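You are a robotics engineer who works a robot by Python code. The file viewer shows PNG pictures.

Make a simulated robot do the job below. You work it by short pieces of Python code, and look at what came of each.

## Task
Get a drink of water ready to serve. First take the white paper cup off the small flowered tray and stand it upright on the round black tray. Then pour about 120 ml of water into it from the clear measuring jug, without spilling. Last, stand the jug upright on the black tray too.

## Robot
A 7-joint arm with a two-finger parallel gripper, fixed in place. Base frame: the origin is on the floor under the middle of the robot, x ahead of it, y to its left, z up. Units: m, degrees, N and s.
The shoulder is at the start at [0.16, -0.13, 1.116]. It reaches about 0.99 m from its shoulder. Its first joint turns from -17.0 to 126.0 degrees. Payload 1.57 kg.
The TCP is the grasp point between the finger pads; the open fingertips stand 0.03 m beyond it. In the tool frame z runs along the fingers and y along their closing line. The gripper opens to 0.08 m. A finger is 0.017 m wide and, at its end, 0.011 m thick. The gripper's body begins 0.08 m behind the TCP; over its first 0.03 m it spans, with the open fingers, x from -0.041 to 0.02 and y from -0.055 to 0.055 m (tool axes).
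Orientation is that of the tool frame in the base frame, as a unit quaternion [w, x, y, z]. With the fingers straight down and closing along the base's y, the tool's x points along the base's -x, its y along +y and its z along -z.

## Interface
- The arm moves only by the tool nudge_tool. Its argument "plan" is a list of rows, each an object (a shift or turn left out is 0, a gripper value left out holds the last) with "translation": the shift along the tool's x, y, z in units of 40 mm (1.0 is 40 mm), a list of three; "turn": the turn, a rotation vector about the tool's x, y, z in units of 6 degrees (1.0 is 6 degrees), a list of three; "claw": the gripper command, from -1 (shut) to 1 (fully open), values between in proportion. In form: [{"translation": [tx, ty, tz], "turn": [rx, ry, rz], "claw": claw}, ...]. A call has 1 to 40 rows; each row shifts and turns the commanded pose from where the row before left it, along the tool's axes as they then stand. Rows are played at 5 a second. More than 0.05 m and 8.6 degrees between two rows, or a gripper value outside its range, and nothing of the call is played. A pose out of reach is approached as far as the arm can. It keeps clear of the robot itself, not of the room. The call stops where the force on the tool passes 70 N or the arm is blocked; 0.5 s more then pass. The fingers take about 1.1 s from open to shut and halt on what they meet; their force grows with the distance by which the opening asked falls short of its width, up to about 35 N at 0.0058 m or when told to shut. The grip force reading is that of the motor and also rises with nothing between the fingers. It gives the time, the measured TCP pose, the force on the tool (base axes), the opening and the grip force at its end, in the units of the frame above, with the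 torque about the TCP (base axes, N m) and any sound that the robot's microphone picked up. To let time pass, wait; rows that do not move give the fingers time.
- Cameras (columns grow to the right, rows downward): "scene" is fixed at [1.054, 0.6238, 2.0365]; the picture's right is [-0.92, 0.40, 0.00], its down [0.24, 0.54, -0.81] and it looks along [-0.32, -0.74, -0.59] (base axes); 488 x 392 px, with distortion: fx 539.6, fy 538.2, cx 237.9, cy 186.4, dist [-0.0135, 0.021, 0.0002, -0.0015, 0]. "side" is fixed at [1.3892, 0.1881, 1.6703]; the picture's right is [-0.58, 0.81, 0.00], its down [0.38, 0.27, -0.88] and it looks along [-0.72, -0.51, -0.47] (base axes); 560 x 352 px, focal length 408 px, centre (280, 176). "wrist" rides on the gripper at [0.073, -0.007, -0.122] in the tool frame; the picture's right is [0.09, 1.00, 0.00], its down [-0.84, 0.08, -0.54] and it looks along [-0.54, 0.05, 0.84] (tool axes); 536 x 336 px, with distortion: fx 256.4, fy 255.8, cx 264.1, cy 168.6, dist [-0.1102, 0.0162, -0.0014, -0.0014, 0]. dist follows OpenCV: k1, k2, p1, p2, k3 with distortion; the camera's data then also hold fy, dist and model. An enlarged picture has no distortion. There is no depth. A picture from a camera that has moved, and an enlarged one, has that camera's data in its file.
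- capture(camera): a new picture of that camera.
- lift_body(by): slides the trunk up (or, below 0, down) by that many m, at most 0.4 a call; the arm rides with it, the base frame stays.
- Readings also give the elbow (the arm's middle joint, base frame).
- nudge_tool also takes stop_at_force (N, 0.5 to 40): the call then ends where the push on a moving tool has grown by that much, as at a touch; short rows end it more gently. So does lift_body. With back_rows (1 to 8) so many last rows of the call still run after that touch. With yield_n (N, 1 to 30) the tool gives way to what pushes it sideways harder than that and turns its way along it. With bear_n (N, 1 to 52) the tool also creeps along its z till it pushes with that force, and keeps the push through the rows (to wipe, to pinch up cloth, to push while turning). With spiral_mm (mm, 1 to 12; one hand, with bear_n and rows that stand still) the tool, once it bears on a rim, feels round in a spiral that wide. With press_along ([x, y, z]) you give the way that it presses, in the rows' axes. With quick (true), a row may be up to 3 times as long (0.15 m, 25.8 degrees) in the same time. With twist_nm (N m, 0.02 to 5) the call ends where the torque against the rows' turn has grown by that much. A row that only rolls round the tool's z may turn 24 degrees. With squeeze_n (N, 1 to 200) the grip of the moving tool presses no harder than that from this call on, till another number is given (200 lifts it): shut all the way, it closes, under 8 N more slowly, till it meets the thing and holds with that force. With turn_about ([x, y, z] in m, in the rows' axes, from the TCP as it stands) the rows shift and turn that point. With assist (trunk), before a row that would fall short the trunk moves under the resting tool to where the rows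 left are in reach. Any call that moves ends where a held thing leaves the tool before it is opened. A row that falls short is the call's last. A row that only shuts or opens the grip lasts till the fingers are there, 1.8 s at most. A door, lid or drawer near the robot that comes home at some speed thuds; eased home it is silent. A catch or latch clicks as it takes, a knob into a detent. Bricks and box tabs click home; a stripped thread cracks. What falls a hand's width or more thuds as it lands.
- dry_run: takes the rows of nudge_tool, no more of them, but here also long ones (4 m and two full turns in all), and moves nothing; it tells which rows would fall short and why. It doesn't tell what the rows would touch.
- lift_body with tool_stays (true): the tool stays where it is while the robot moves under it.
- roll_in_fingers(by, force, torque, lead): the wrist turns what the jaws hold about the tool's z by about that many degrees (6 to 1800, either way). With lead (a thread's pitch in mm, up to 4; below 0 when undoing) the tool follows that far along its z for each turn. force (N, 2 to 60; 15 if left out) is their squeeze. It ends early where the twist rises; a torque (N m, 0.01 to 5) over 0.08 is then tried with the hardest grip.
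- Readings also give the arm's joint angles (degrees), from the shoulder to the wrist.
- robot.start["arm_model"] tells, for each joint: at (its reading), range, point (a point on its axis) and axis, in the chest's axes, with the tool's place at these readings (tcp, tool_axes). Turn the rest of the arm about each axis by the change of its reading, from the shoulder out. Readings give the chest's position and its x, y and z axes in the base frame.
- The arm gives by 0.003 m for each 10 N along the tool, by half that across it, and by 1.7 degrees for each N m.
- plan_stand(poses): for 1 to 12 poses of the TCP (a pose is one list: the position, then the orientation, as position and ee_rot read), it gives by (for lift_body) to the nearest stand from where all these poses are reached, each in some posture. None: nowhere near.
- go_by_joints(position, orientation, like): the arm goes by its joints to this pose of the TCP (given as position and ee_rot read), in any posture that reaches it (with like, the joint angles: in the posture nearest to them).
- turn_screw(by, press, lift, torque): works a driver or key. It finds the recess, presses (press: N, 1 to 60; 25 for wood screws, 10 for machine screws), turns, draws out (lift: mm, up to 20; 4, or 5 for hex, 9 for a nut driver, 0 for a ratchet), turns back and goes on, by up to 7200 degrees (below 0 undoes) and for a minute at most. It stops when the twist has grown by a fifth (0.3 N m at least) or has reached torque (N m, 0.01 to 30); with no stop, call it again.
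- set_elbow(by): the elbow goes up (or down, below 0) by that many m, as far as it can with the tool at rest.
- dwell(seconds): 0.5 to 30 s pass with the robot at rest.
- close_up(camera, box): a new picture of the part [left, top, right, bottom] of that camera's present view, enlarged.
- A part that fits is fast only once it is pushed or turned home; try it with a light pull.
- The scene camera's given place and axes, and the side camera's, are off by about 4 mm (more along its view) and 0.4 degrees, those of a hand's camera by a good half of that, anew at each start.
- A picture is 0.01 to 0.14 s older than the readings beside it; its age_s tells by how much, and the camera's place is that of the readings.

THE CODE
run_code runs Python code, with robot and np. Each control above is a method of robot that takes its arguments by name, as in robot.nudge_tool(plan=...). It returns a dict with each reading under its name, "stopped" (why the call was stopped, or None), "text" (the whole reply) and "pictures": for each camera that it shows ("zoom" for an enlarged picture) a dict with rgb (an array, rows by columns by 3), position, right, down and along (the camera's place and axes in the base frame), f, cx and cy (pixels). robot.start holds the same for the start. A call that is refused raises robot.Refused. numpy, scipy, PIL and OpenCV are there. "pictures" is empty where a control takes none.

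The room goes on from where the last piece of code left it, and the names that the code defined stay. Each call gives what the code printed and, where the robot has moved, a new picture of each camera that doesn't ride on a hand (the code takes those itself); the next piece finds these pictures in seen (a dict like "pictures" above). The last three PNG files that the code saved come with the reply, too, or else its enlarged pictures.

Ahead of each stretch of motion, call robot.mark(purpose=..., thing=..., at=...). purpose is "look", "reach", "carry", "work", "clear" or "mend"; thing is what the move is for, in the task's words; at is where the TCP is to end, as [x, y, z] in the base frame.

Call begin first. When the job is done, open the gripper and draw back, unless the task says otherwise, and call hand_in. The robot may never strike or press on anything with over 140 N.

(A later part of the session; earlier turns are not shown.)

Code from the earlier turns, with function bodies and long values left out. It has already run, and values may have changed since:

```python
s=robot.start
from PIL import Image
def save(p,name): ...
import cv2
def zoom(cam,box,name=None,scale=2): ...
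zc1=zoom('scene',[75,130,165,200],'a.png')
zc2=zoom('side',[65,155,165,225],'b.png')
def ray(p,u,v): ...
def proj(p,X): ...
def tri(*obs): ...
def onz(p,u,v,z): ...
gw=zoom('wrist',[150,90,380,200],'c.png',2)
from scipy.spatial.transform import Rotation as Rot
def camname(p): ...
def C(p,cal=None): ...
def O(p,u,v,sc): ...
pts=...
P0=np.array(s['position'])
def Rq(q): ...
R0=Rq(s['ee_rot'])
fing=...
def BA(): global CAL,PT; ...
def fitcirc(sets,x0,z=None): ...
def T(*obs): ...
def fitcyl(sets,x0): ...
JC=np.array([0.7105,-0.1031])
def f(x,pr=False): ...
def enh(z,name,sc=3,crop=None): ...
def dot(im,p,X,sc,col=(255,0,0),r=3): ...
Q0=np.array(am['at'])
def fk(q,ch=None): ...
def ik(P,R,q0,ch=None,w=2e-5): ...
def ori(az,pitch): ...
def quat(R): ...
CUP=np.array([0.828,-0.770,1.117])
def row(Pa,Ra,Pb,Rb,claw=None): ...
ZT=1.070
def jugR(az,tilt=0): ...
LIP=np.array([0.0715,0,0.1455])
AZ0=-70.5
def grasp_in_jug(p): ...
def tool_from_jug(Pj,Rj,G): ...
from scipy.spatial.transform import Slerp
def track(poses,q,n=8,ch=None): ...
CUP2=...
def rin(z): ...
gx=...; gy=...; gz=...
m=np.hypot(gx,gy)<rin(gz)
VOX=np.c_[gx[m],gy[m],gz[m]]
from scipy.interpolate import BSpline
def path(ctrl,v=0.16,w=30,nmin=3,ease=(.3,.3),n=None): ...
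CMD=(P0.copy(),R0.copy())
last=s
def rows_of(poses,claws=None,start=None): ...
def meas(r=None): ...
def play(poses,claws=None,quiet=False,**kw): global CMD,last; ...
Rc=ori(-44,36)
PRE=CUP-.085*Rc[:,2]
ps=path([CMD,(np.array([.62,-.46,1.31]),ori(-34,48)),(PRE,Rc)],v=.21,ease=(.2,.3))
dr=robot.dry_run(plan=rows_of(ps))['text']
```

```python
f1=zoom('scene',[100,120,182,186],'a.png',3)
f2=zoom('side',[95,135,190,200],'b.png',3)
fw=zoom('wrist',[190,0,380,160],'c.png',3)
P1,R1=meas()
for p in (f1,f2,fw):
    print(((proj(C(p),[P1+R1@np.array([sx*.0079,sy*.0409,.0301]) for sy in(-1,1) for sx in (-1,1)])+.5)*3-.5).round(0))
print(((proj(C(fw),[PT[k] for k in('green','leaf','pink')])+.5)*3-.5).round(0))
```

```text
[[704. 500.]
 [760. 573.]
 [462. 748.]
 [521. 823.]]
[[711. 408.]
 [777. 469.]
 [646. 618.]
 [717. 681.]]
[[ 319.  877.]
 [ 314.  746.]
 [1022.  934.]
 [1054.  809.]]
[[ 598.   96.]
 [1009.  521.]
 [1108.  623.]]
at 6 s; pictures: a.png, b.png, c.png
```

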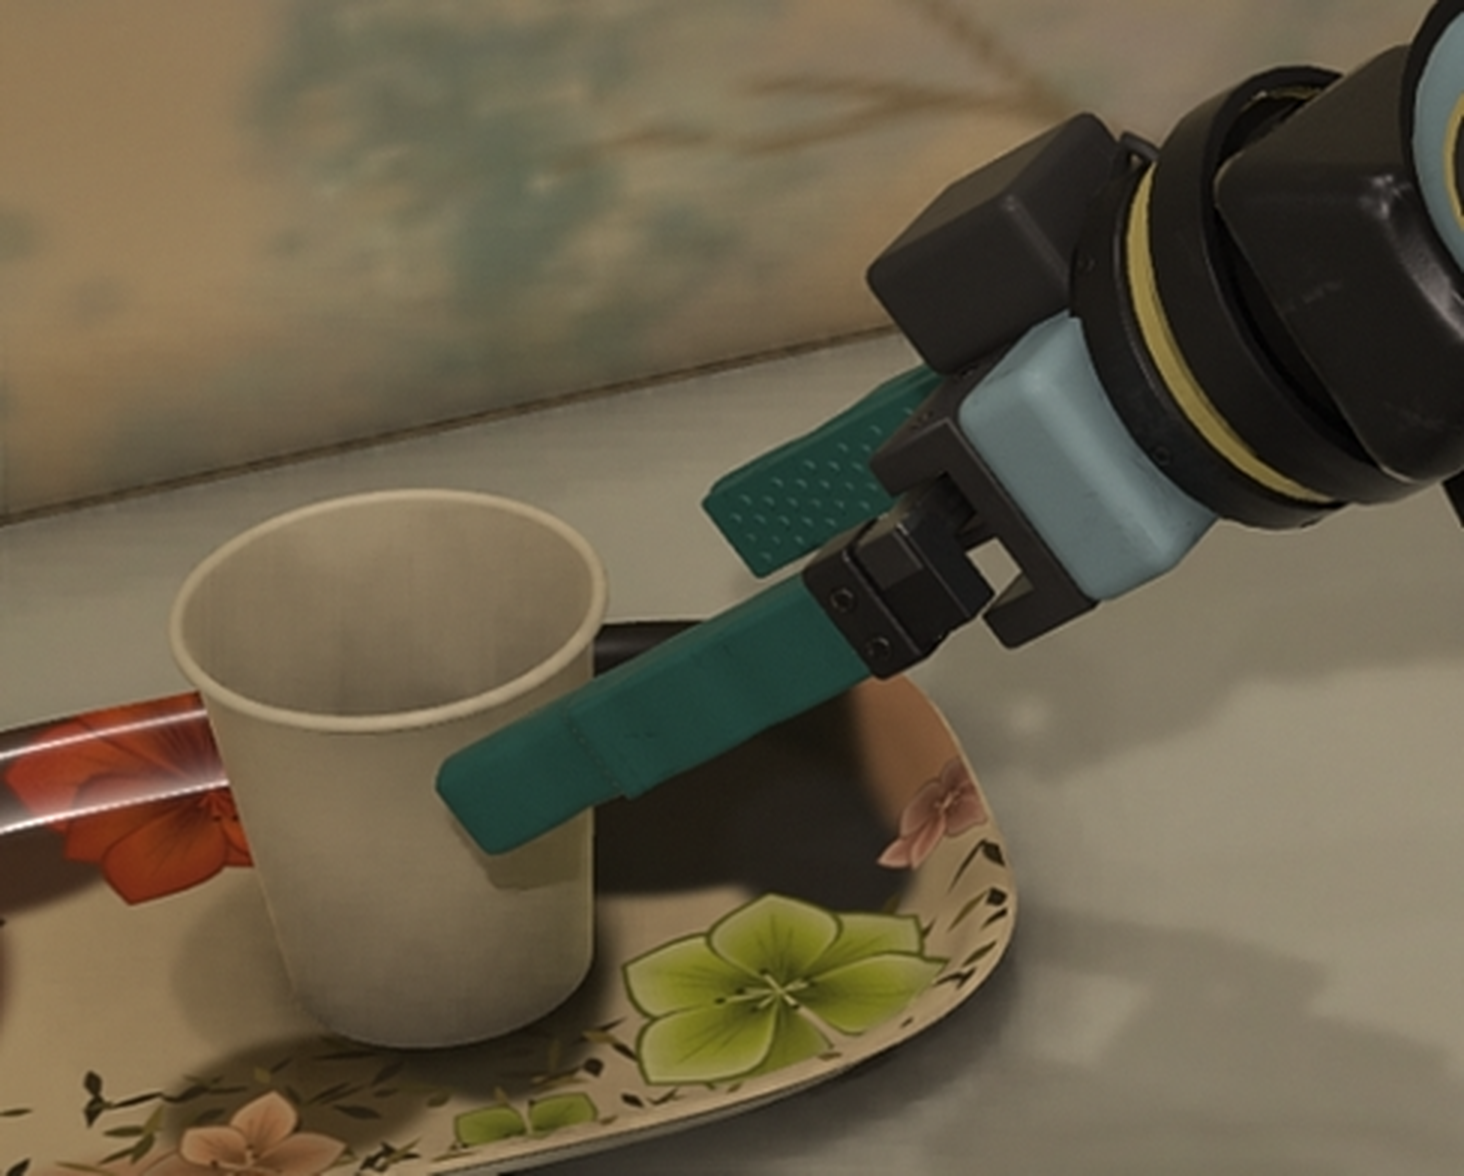

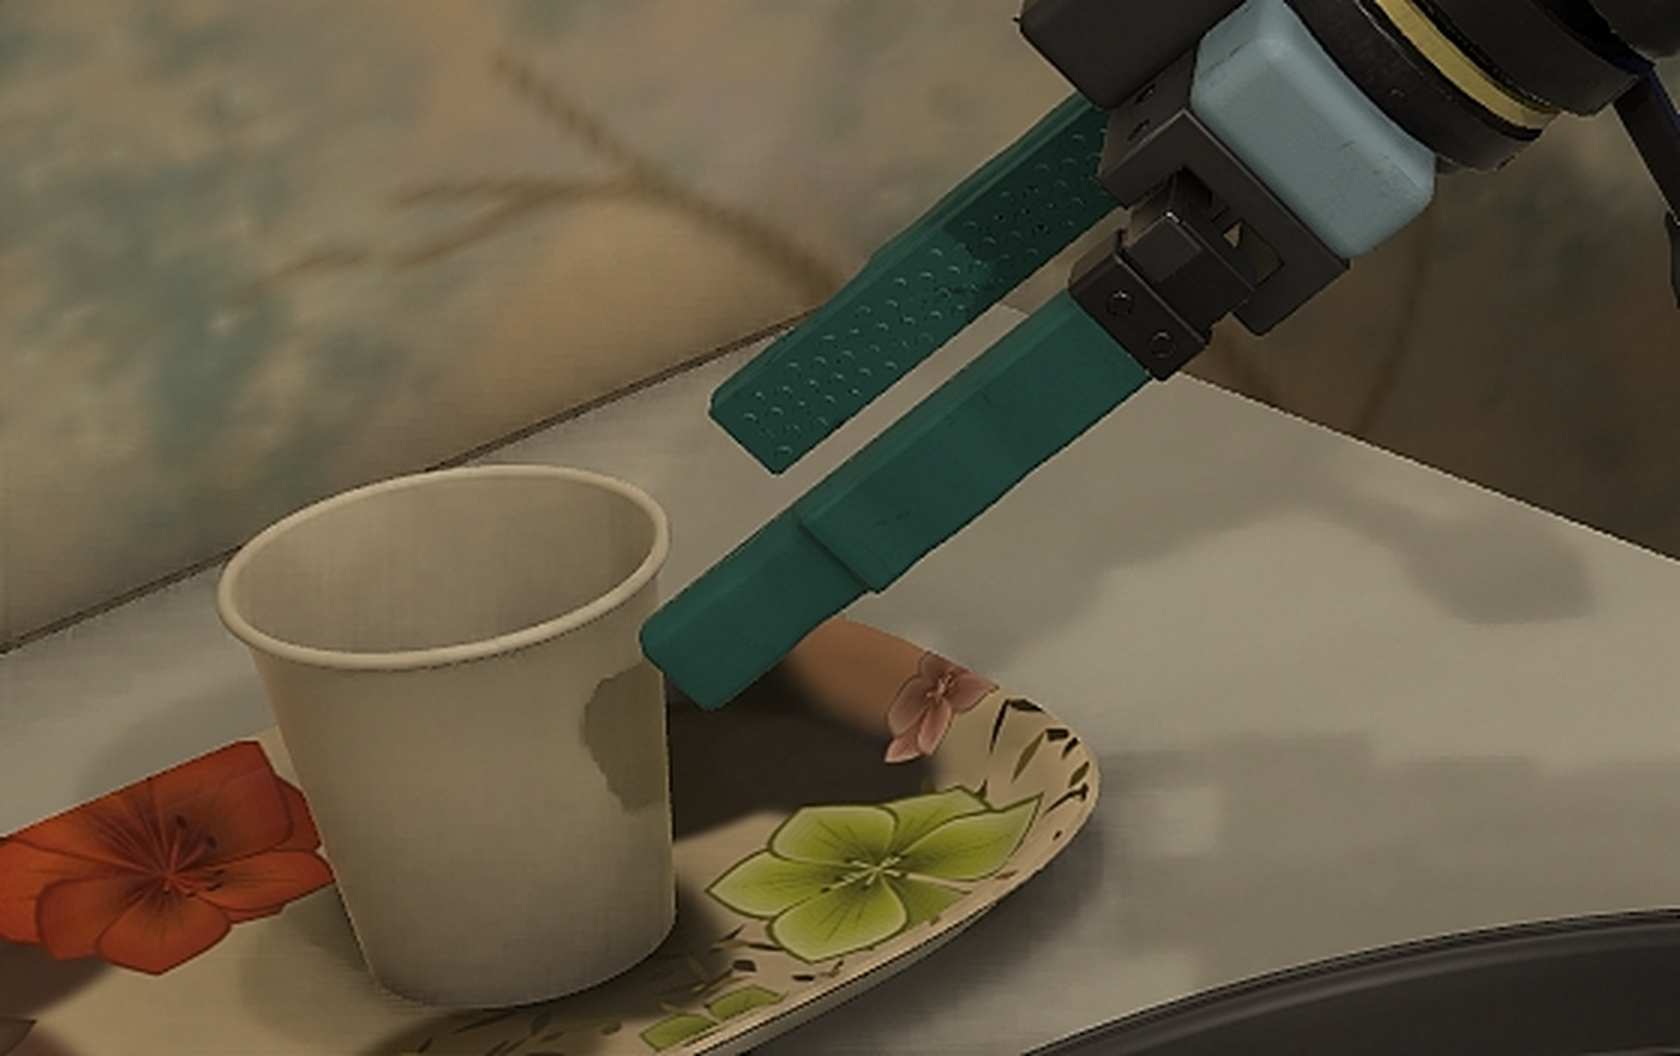

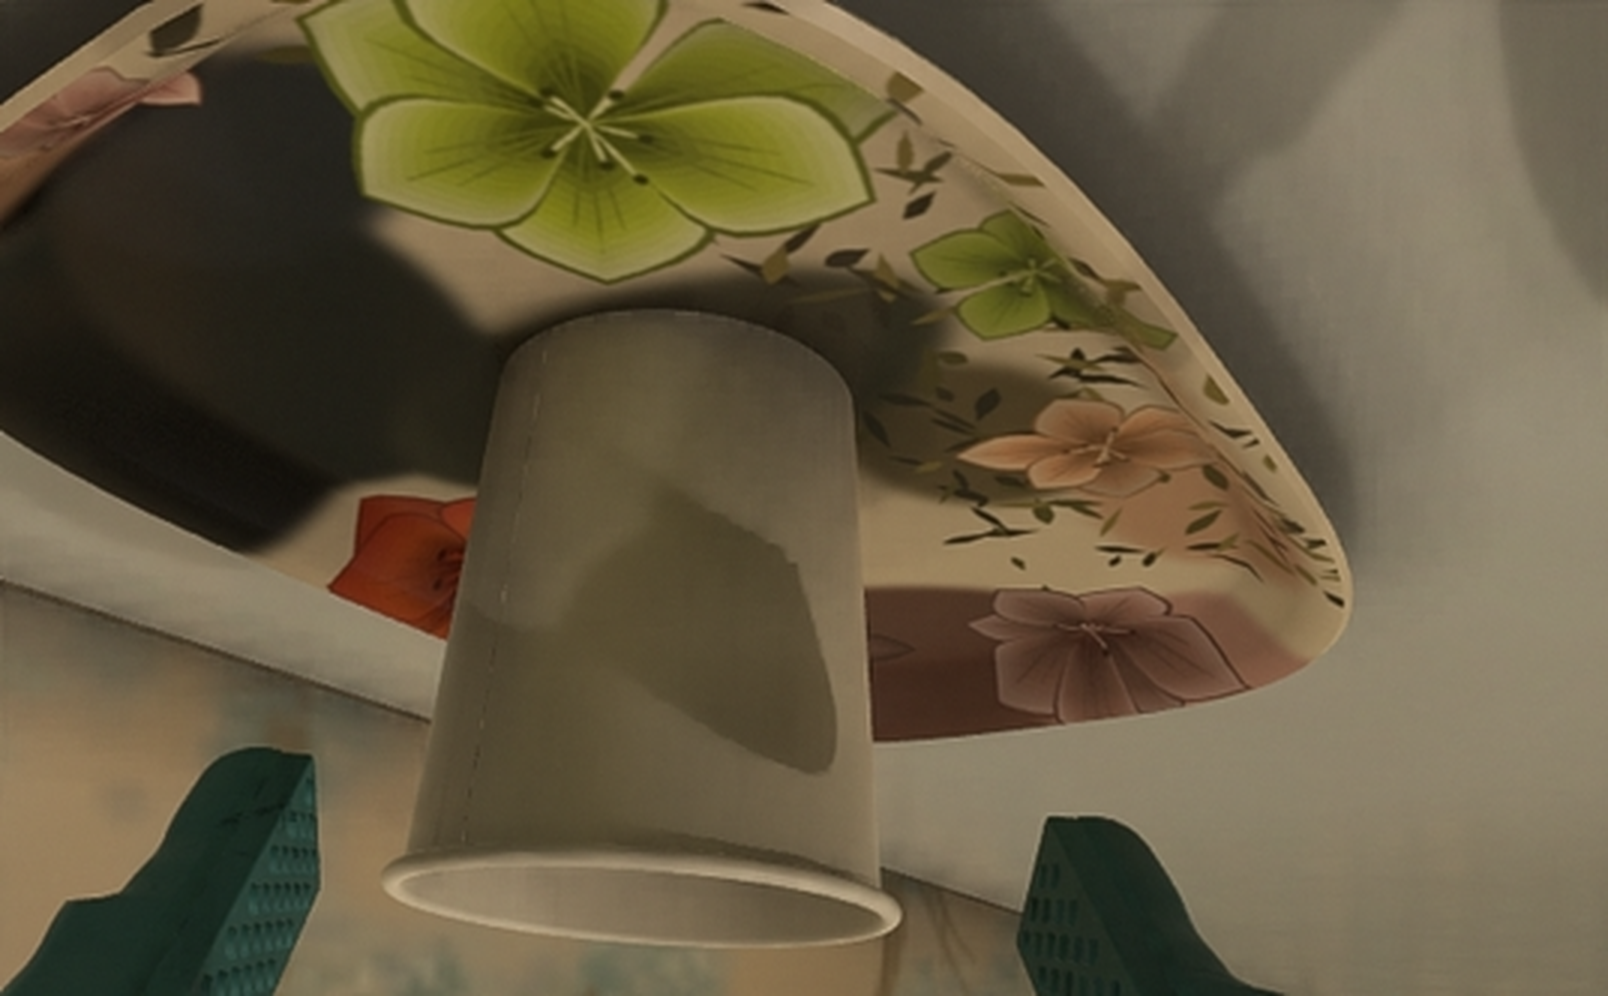

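```python
print(R1.T@(fw['position']-P1),R1.T@fw['along'],R1.T@fw['right']); print(R0.T@(gw['position']-P0),R0.T@gw['along'],R0.T@gw['right'])
pts['green']=[O(f1,775,989,3),O(f2,874,869,3),O(fw,587,124,3)]
pts['leaf'].append(O(fw,1000,533,3)); pts['pink'].append(O(fw,1090,631,3))
fing+=[(O(f1,702,503,3),P1,R1,-1,-1,.04),(O(f1,760,577,3),P1,R1,1,-1,.04),(O(f2,709,412,3),P1,R1,-1,-1,.04),(O(f2,778,475,3),P1,R1,1,-1,.04),
(O(fw,320,886,3),P1,R1,-1,-1,.04),(O(fw,313,756,3),P1,R1,1,-1,.04),(O(fw,1017,940,3),P1,R1,-1,1,.04),(O(fw,1048,817,3),P1,R1,1,1,.04)]
BA()
rimsets=[(zc1,2,[(372,288),(385,250),(440,213),(520,200),(590,214),(628,240),(639,265),(620,303),(560,338),(490,349),(420,339),(385,315)]),
 (zc2,2,[(451,170),(470,134),(540,99),(630,86),(700,97),(731,128),(715,163),(650,198),(560,214),(490,206),(460,190)])]
print(fitcirc(rimsets,[.825,-.77,1.146,.036]))
print('rim mid',fitcirc([(f1,3,[(177,630),(210,567),(300,515),(420,494),(530,509),(590,555),(600,590),(570,650),(490,702),(370,725),(270,714),(200,675)]),(f2,3,[(226,598),(260,545),(370,492),(520,470),(620,488),(661,535),(630,590),(530,639),(380,661),(280,648)])],[.825,-.77,1.146,.036]))
print('rim centre',T(O(f1,389,609,3),O(f2,444,566,3),O(fw,642,898,3)))
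print('bottom',fitcirc([(zc1,2,[(448,512),(470,532),(520,543),(570,537),(610,518),(629,495)]),(zc2,2,[(548,403),(575,419),(615,423),(670,414),(715,394),(733,373)]),(fw,3,[(510,358),(560,323),(650,309),(750,322),(830,365)])],[.825,-.77,1.073,.026]))
```

```text
[ 0.0722 -0.0077 -0.1209] [-0.5387  0.0513  0.841 ] [ 0.094   0.9957 -0.0005]
[ 0.0733 -0.0072 -0.1208] [-0.5388  0.0499  0.841 ] [0.0926 0.9957 0.0002]
{'scene': array([ 0.0008,  0.0012,  0.0007, -0.0047,  0.0003,  0.0005]), 'side': array([ 0.0004,  0.0004,  0.0019,  0.0018, -0.001 , -0.0016]), 'wrist': array([-0.0001,  0.0016, -0.002 , -0.0022, -0.0019,  0.0034])} [0.008  0.0011 0.0299] rms 0.4980245959432514 1.394997142015684
m1000r [ 0.767  -0.0874  1.1926] [0.0007 0.0004 0.0009]
m750r [ 0.7652 -0.0879  1.1661] [0.0008 0.0004 0.0009]
m500r [ 0.7635 -0.0884  1.1379] [0.0008 0.0004 0.001 ]
m250r [ 0.7614 -0.0892  1.1076] [0.001  0.0007 0.0013]
m1000l [ 0.7689 -0.1052  1.1925] [0.0007 0.0004 0.0009]
m750l [ 0.7672 -0.1053  1.166 ] [0.0007 0.0004 0.0009]
m500l [ 0.7654 -0.1052  1.1379] [0.0008 0.0004 0.001 ]
corner [0.6006 0.0007 1.0701] [0.0007 0.0004 0.0011]
far [ 0.6015 -0.9489  1.0702] [0.0009 0.0018 0.0011]
sock [ 0.4637 -0.9419  1.3968] [0.0012 0.0019 0.001 ]
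sock2 [ 0.4726 -0.9425  1.3746] [0.0012 0.0019 0.001 ]
plug [ 0.3367 -0.9215  1.3899] [0.0014 0.0019 0.0011]
hole [ 0.6395 -0.9501  1.4141] [0.001  0.002  0.0008]
green [ 0.7764 -0.739   1.0741] [0.0006 0.0008 0.0008]
brown [ 0.9226 -0.8176  1.0737] [0.0009 0.002  0.0013]
pink [ 0.9429 -0.7589  1.0743] [0.0007 0.0007 0.0007]
leaf [ 0.8926 -0.7523  1.0739] [0.0007 0.0007 0.0007]
sp1 [ 0.7328 -0.5078  1.0744] [0.0006 0.0007 0.0008]
sp2 [ 0.8209 -0.5296  1.0743] [0.0007 0.0007 0.0008]
sp3 [ 0.8961 -0.3913  1.0747] [0.0008 0.0009 0.0009]
sp4 [ 0.8793 -0.3379  1.0747] [0.0008 0.0008 0.0009]
sp5 [ 0.7631 -0.5792  1.0747] [0.0006 0.0007 0.0008]
(array([ 0.8276, -0.7706,  1.1476,  0.0377]), 0.00111)
rim mid (array([ 0.8267, -0.7718,  1.1469,  0.0357]), 0.00041)
rim centre (array([ 0.8277, -0.7704,  1.1475]), [0.0005, 0.0004, 0.0002])
bottom (array([ 0.8277, -0.7696,  1.0748,  0.0261]), 0.00039)
at 6 s; pictures: none, as the robot has not moved
```

```python
CUP=np.array([0.8275,-0.7705,1.118])+0.002*np.array([np.cos(np.radians(-44)),np.sin(np.radians(-44)),0])
CMD=meas()
ps=path([CMD,(CUP,Rc)],v=.08)
robot.mark(purpose='reach',thing='white paper cup',at=[float(v) for v in CUP])
r=play(ps)
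if np.linalg.norm(meas()[0]-CUP)<.003 and not r['stopped']:
    r=play([CMD],[-1],squeeze_n=3)
f1=zoom('scene',[100,120,202,200],'a.png',2)
f2=zoom('side',[85,140,200,215],'b.png',2)
w2=robot.capture(camera='wrist')['pictures']['wrist'];Image.fromarray(cv2.resize(w2['rgb'],None,fx=2,fy=2)).save('c.png')
```

```text
time: 7.8
position: [0.8278, -0.7725, 1.1194]
ee_rot: [0.419, 0.334, 0.826, -0.173]
force: [0.7, -0.2, -0.8]
wrist_torque: [0.0, 0.01, -0.03]
grip_width: 0.08
grasp_force: 0.1
joint angles: [42.0, 67.2, -8.6, 26.8, 10.4, 32.4, -3.4]
elbow: [0.4444, -0.3924, 1.2399]
joints allow a turn about the tool's z of: [190.0, -180.0]
trunk travel left (down, up): [-0.691, 0.099]
chest position: [0.1599, -0.0004, 1.1156]
chest axes: [[1.0, 0.0, -0.0006], [0.0, 1.0, 0.0005], [0.0006, -0.0005, 1.0]]
err mm [-1.1 -0.6  1.4] deg [-0.2   0.28 -0.21]
time: 9.3
position: [0.8277, -0.7723, 1.1191]
ee_rot: [0.421, 0.332, 0.827, -0.171]
force: [0.9, -0.4, 2.3]
mean force: [0.11, -0.12, 0.3]
wrist_torque: [-0.03, -0.01, 0.0]
grip_width: 0.0633
grasp_force: 3.1
joint angles: [41.9, 66.8, -8.5, 27.6, 10.5, 31.7, -3.5]
elbow: [0.4443, -0.3926, 1.2386]
joints allow a turn about the tool's z of: [190.0, -180.0]
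trunk travel left (down, up): [-0.691, 0.099]
chest position: [0.1599, -0.0004, 1.1156]
chest axes: [[1.0, 0.0, -0.0006], [0.0, 1.0, 0.0005], [0.0006, -0.0005, 1.0]]
err mm [-1.2 -0.4  1.1] deg [-0.16  0.11  0.16]
at 9 s; pictures: scene, side, a.png, b.png, c.png
```

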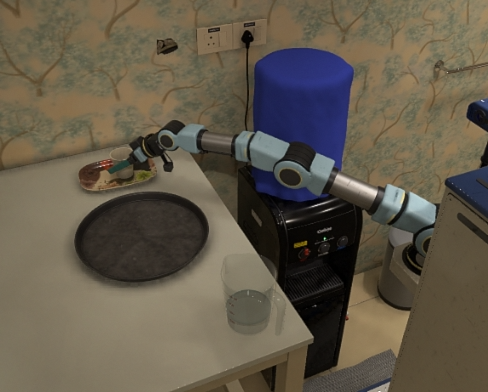

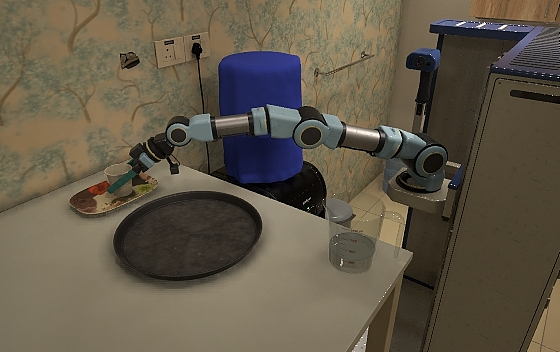

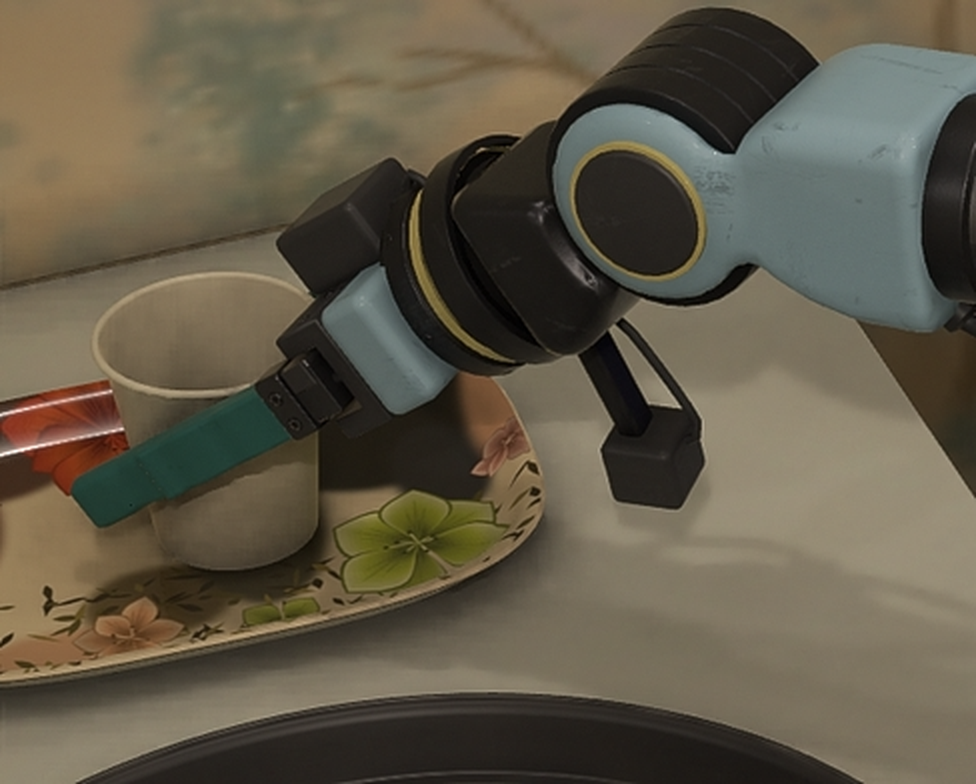

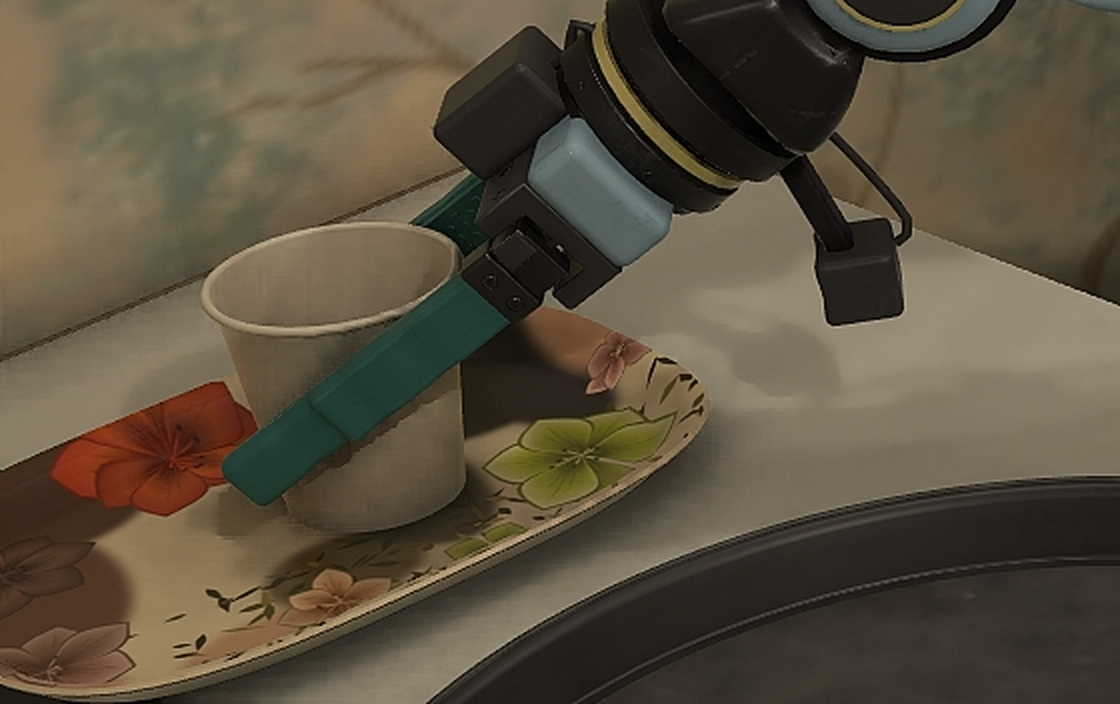

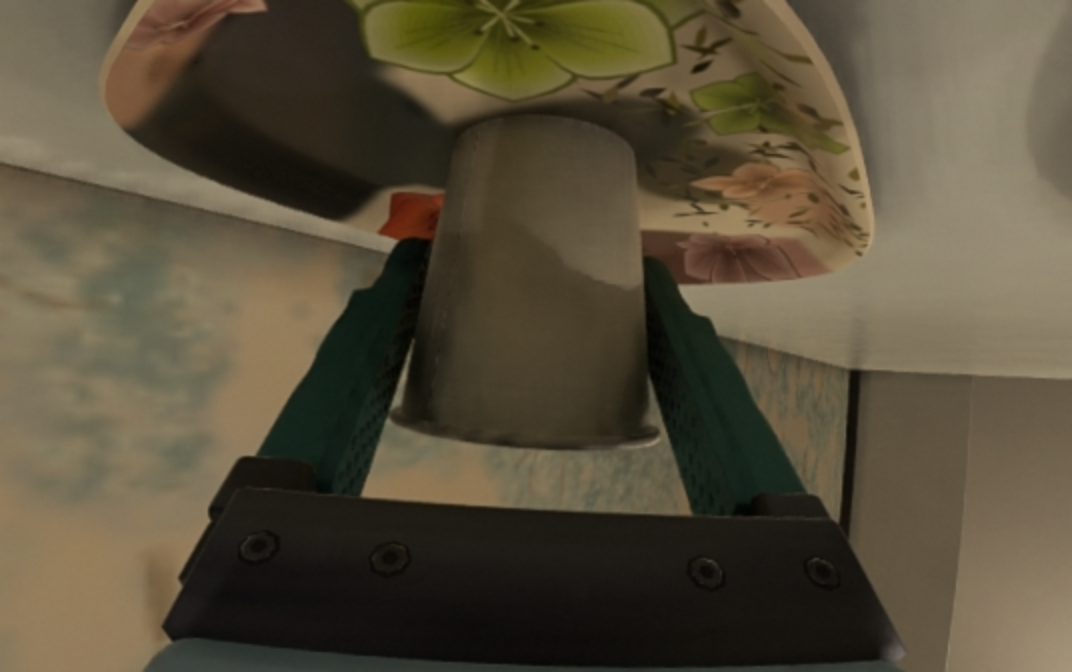

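```python
Pcup,Rcup=meas(); CMD=meas()
CUP2=np.array([.83,-.54,1.1196]); Rc2=Rot.from_euler('z',13,degrees=True).as_matrix()@Rcup
ps=path([CMD,(Pcup+[-.004,.008,.058],Rcup),(CUP2+[0,-.004,.058],Rc2),(CUP2+[0,0,.006],Rc2)],v=.13,ease=(.3,.4))
dr=robot.dry_run(plan=rows_of(ps))['text']; print(len(ps),dr)
for P,R in ps: print(P.round(3),end=' ')
if dr.startswith('every'):
    robot.mark(purpose='carry',thing='white paper cup',at=[float(v) for v in CUP2])
    r=play(ps)
f1=zoom('scene',[100,160,202,240],'a.png',2)
f2=zoom('side',[120,170,235,245],'b.png',2)
w3=robot.capture(camera='wrist')['pictures']['wrist'];Image.fromarray(cv2.resize(w3['rgb'],None,fx=2,fy=2)).save('c.png')
```

```text
15 every row is in reach
[ 0.827 -0.772  1.124] [ 0.827 -0.767  1.135] [ 0.826 -0.756  1.151] [ 0.825 -0.736  1.164] [ 0.826 -0.713  1.172] [ 0.826 -0.688  1.176] [ 0.827 -0.663  1.177] [ 0.827 -0.638  1.177] [ 0.828 -0.613  1.175] [ 0.829 -0.588  1.171] [ 0.829 -0.566  1.163] [ 0.83  -0.551  1.151] [ 0.83  -0.543  1.138] [ 0.83  -0.54   1.129] [ 0.83  -0.54   1.126] time: 11.5
position: [0.8279, -0.6431, 1.1761]
ee_rot: [0.432, 0.28, 0.845, -0.144]
force: [-0.1, -0.2, -0.6]
wrist_torque: [0.02, 0.02, 0.0]
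grip_width: 0.0419
grasp_force: 0.0
joint angles: [36.0, 43.8, -3.7, 63.8, 9.9, 18.3, -8.6]
elbow: [0.4075, -0.3115, 1.3774]
joints allow a turn about the tool's z of: [210.0, -210.0]
trunk travel left (down, up): [-0.691, 0.099]
chest position: [0.1598, -0.0003, 1.1155]
chest axes: [[1.0, 0.0001, -0.0006], [-0.0001, 1.0, 0.0004], [0.0006, -0.0004, 1.0]]
stopped in row 8: the held thing left the tool; the commanded pose is now the measured one
err mm [  -2.1 -103.1   50.5] deg [ 0.01 -0.18 -5.87]
STOPPED stopped in row 8: the held thing left the tool; the commanded pose is now the measured one
at 13 s; pictures: scene, side, a.png, b.png, c.png
```

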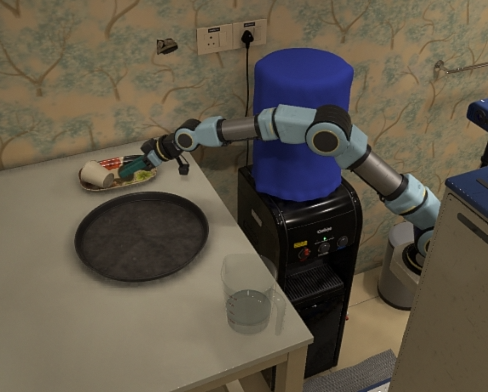

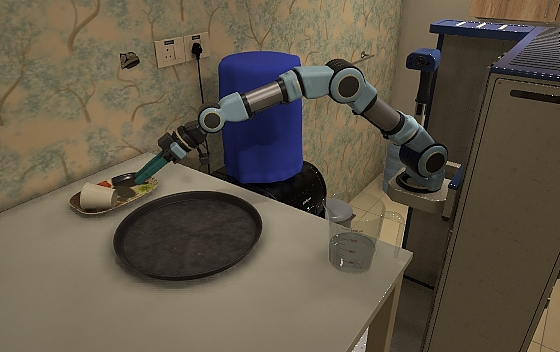

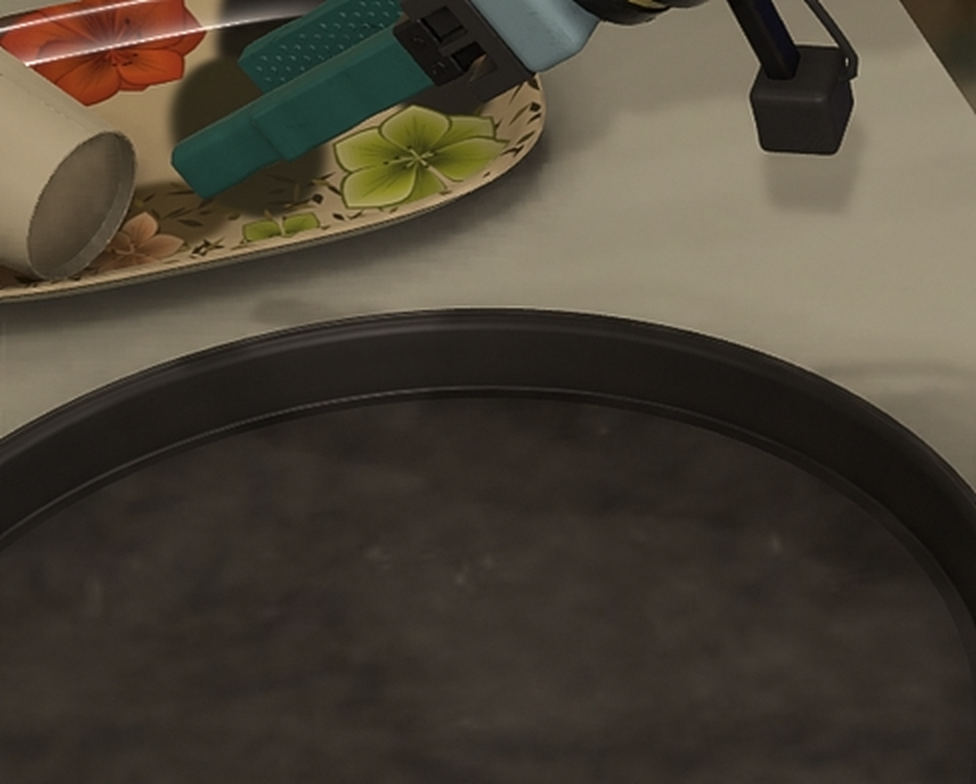

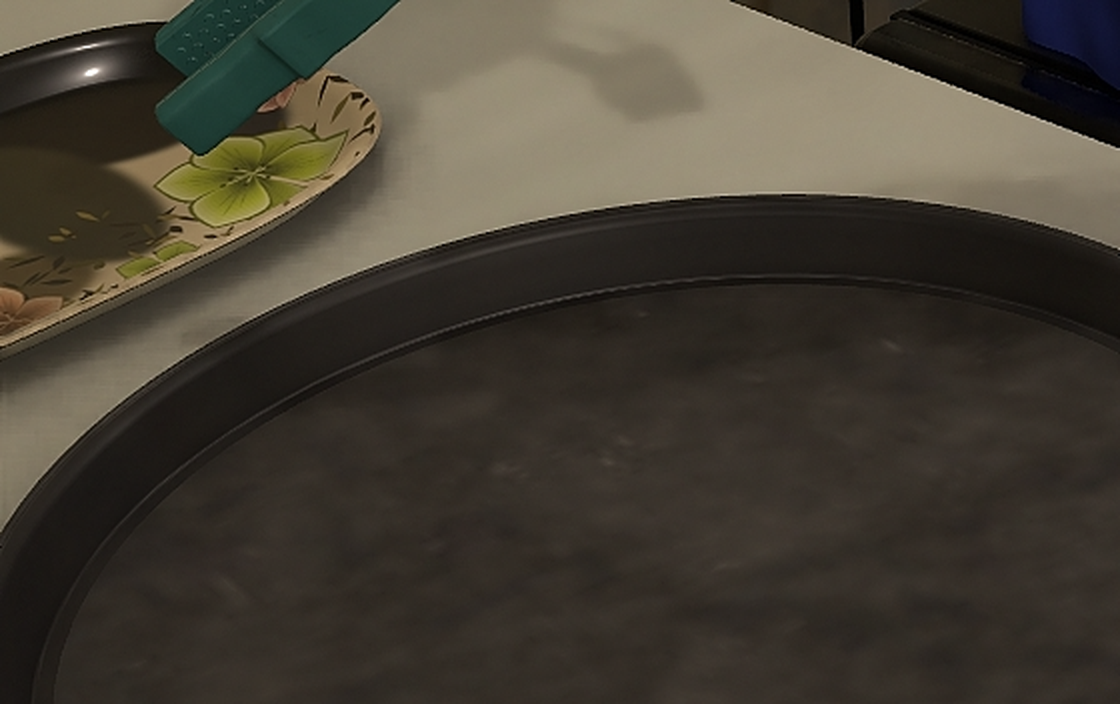

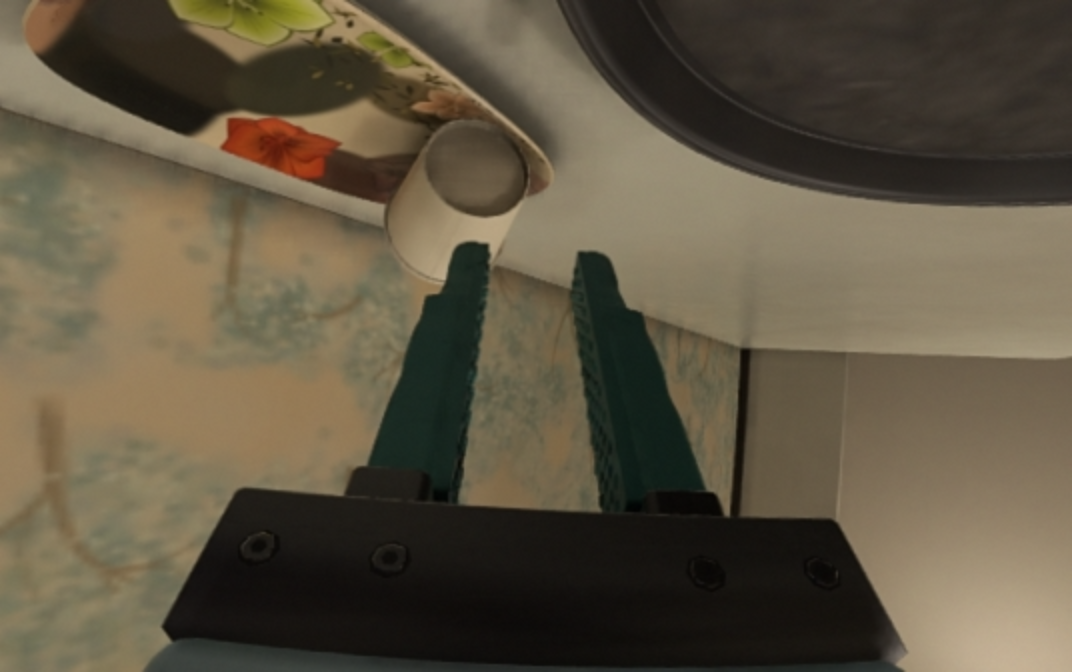

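```python
e1=zoom('scene',[100,120,202,200]);e2=zoom('side',[85,140,200,215])
print('rim just after the grip',fitcirc([(e1,2,[(97,345),(120,305),(170,281),(225,274),(280,283),(112,375),(150,393),(200,395),(245,386)]),(e2,2,[(206,297),(230,262),(300,234),(380,225),(430,234),(455,258),(430,293),(370,321),(300,332),(240,326)])],[.825,-.77,1.146,.036]))
l1=zoom('scene',[65,140,147,206],'a.png',3)
l2=zoom('side',[55,168,150,228],'b.png',3)
lw=zoom('wrist',[170,40,310,160],'c.png',3)
```

```text
rim just after the grip (array([ 0.8269, -0.7719,  1.1476,  0.0349]), 0.00038)
at 14 s; pictures: a.png, b.png, c.png
```

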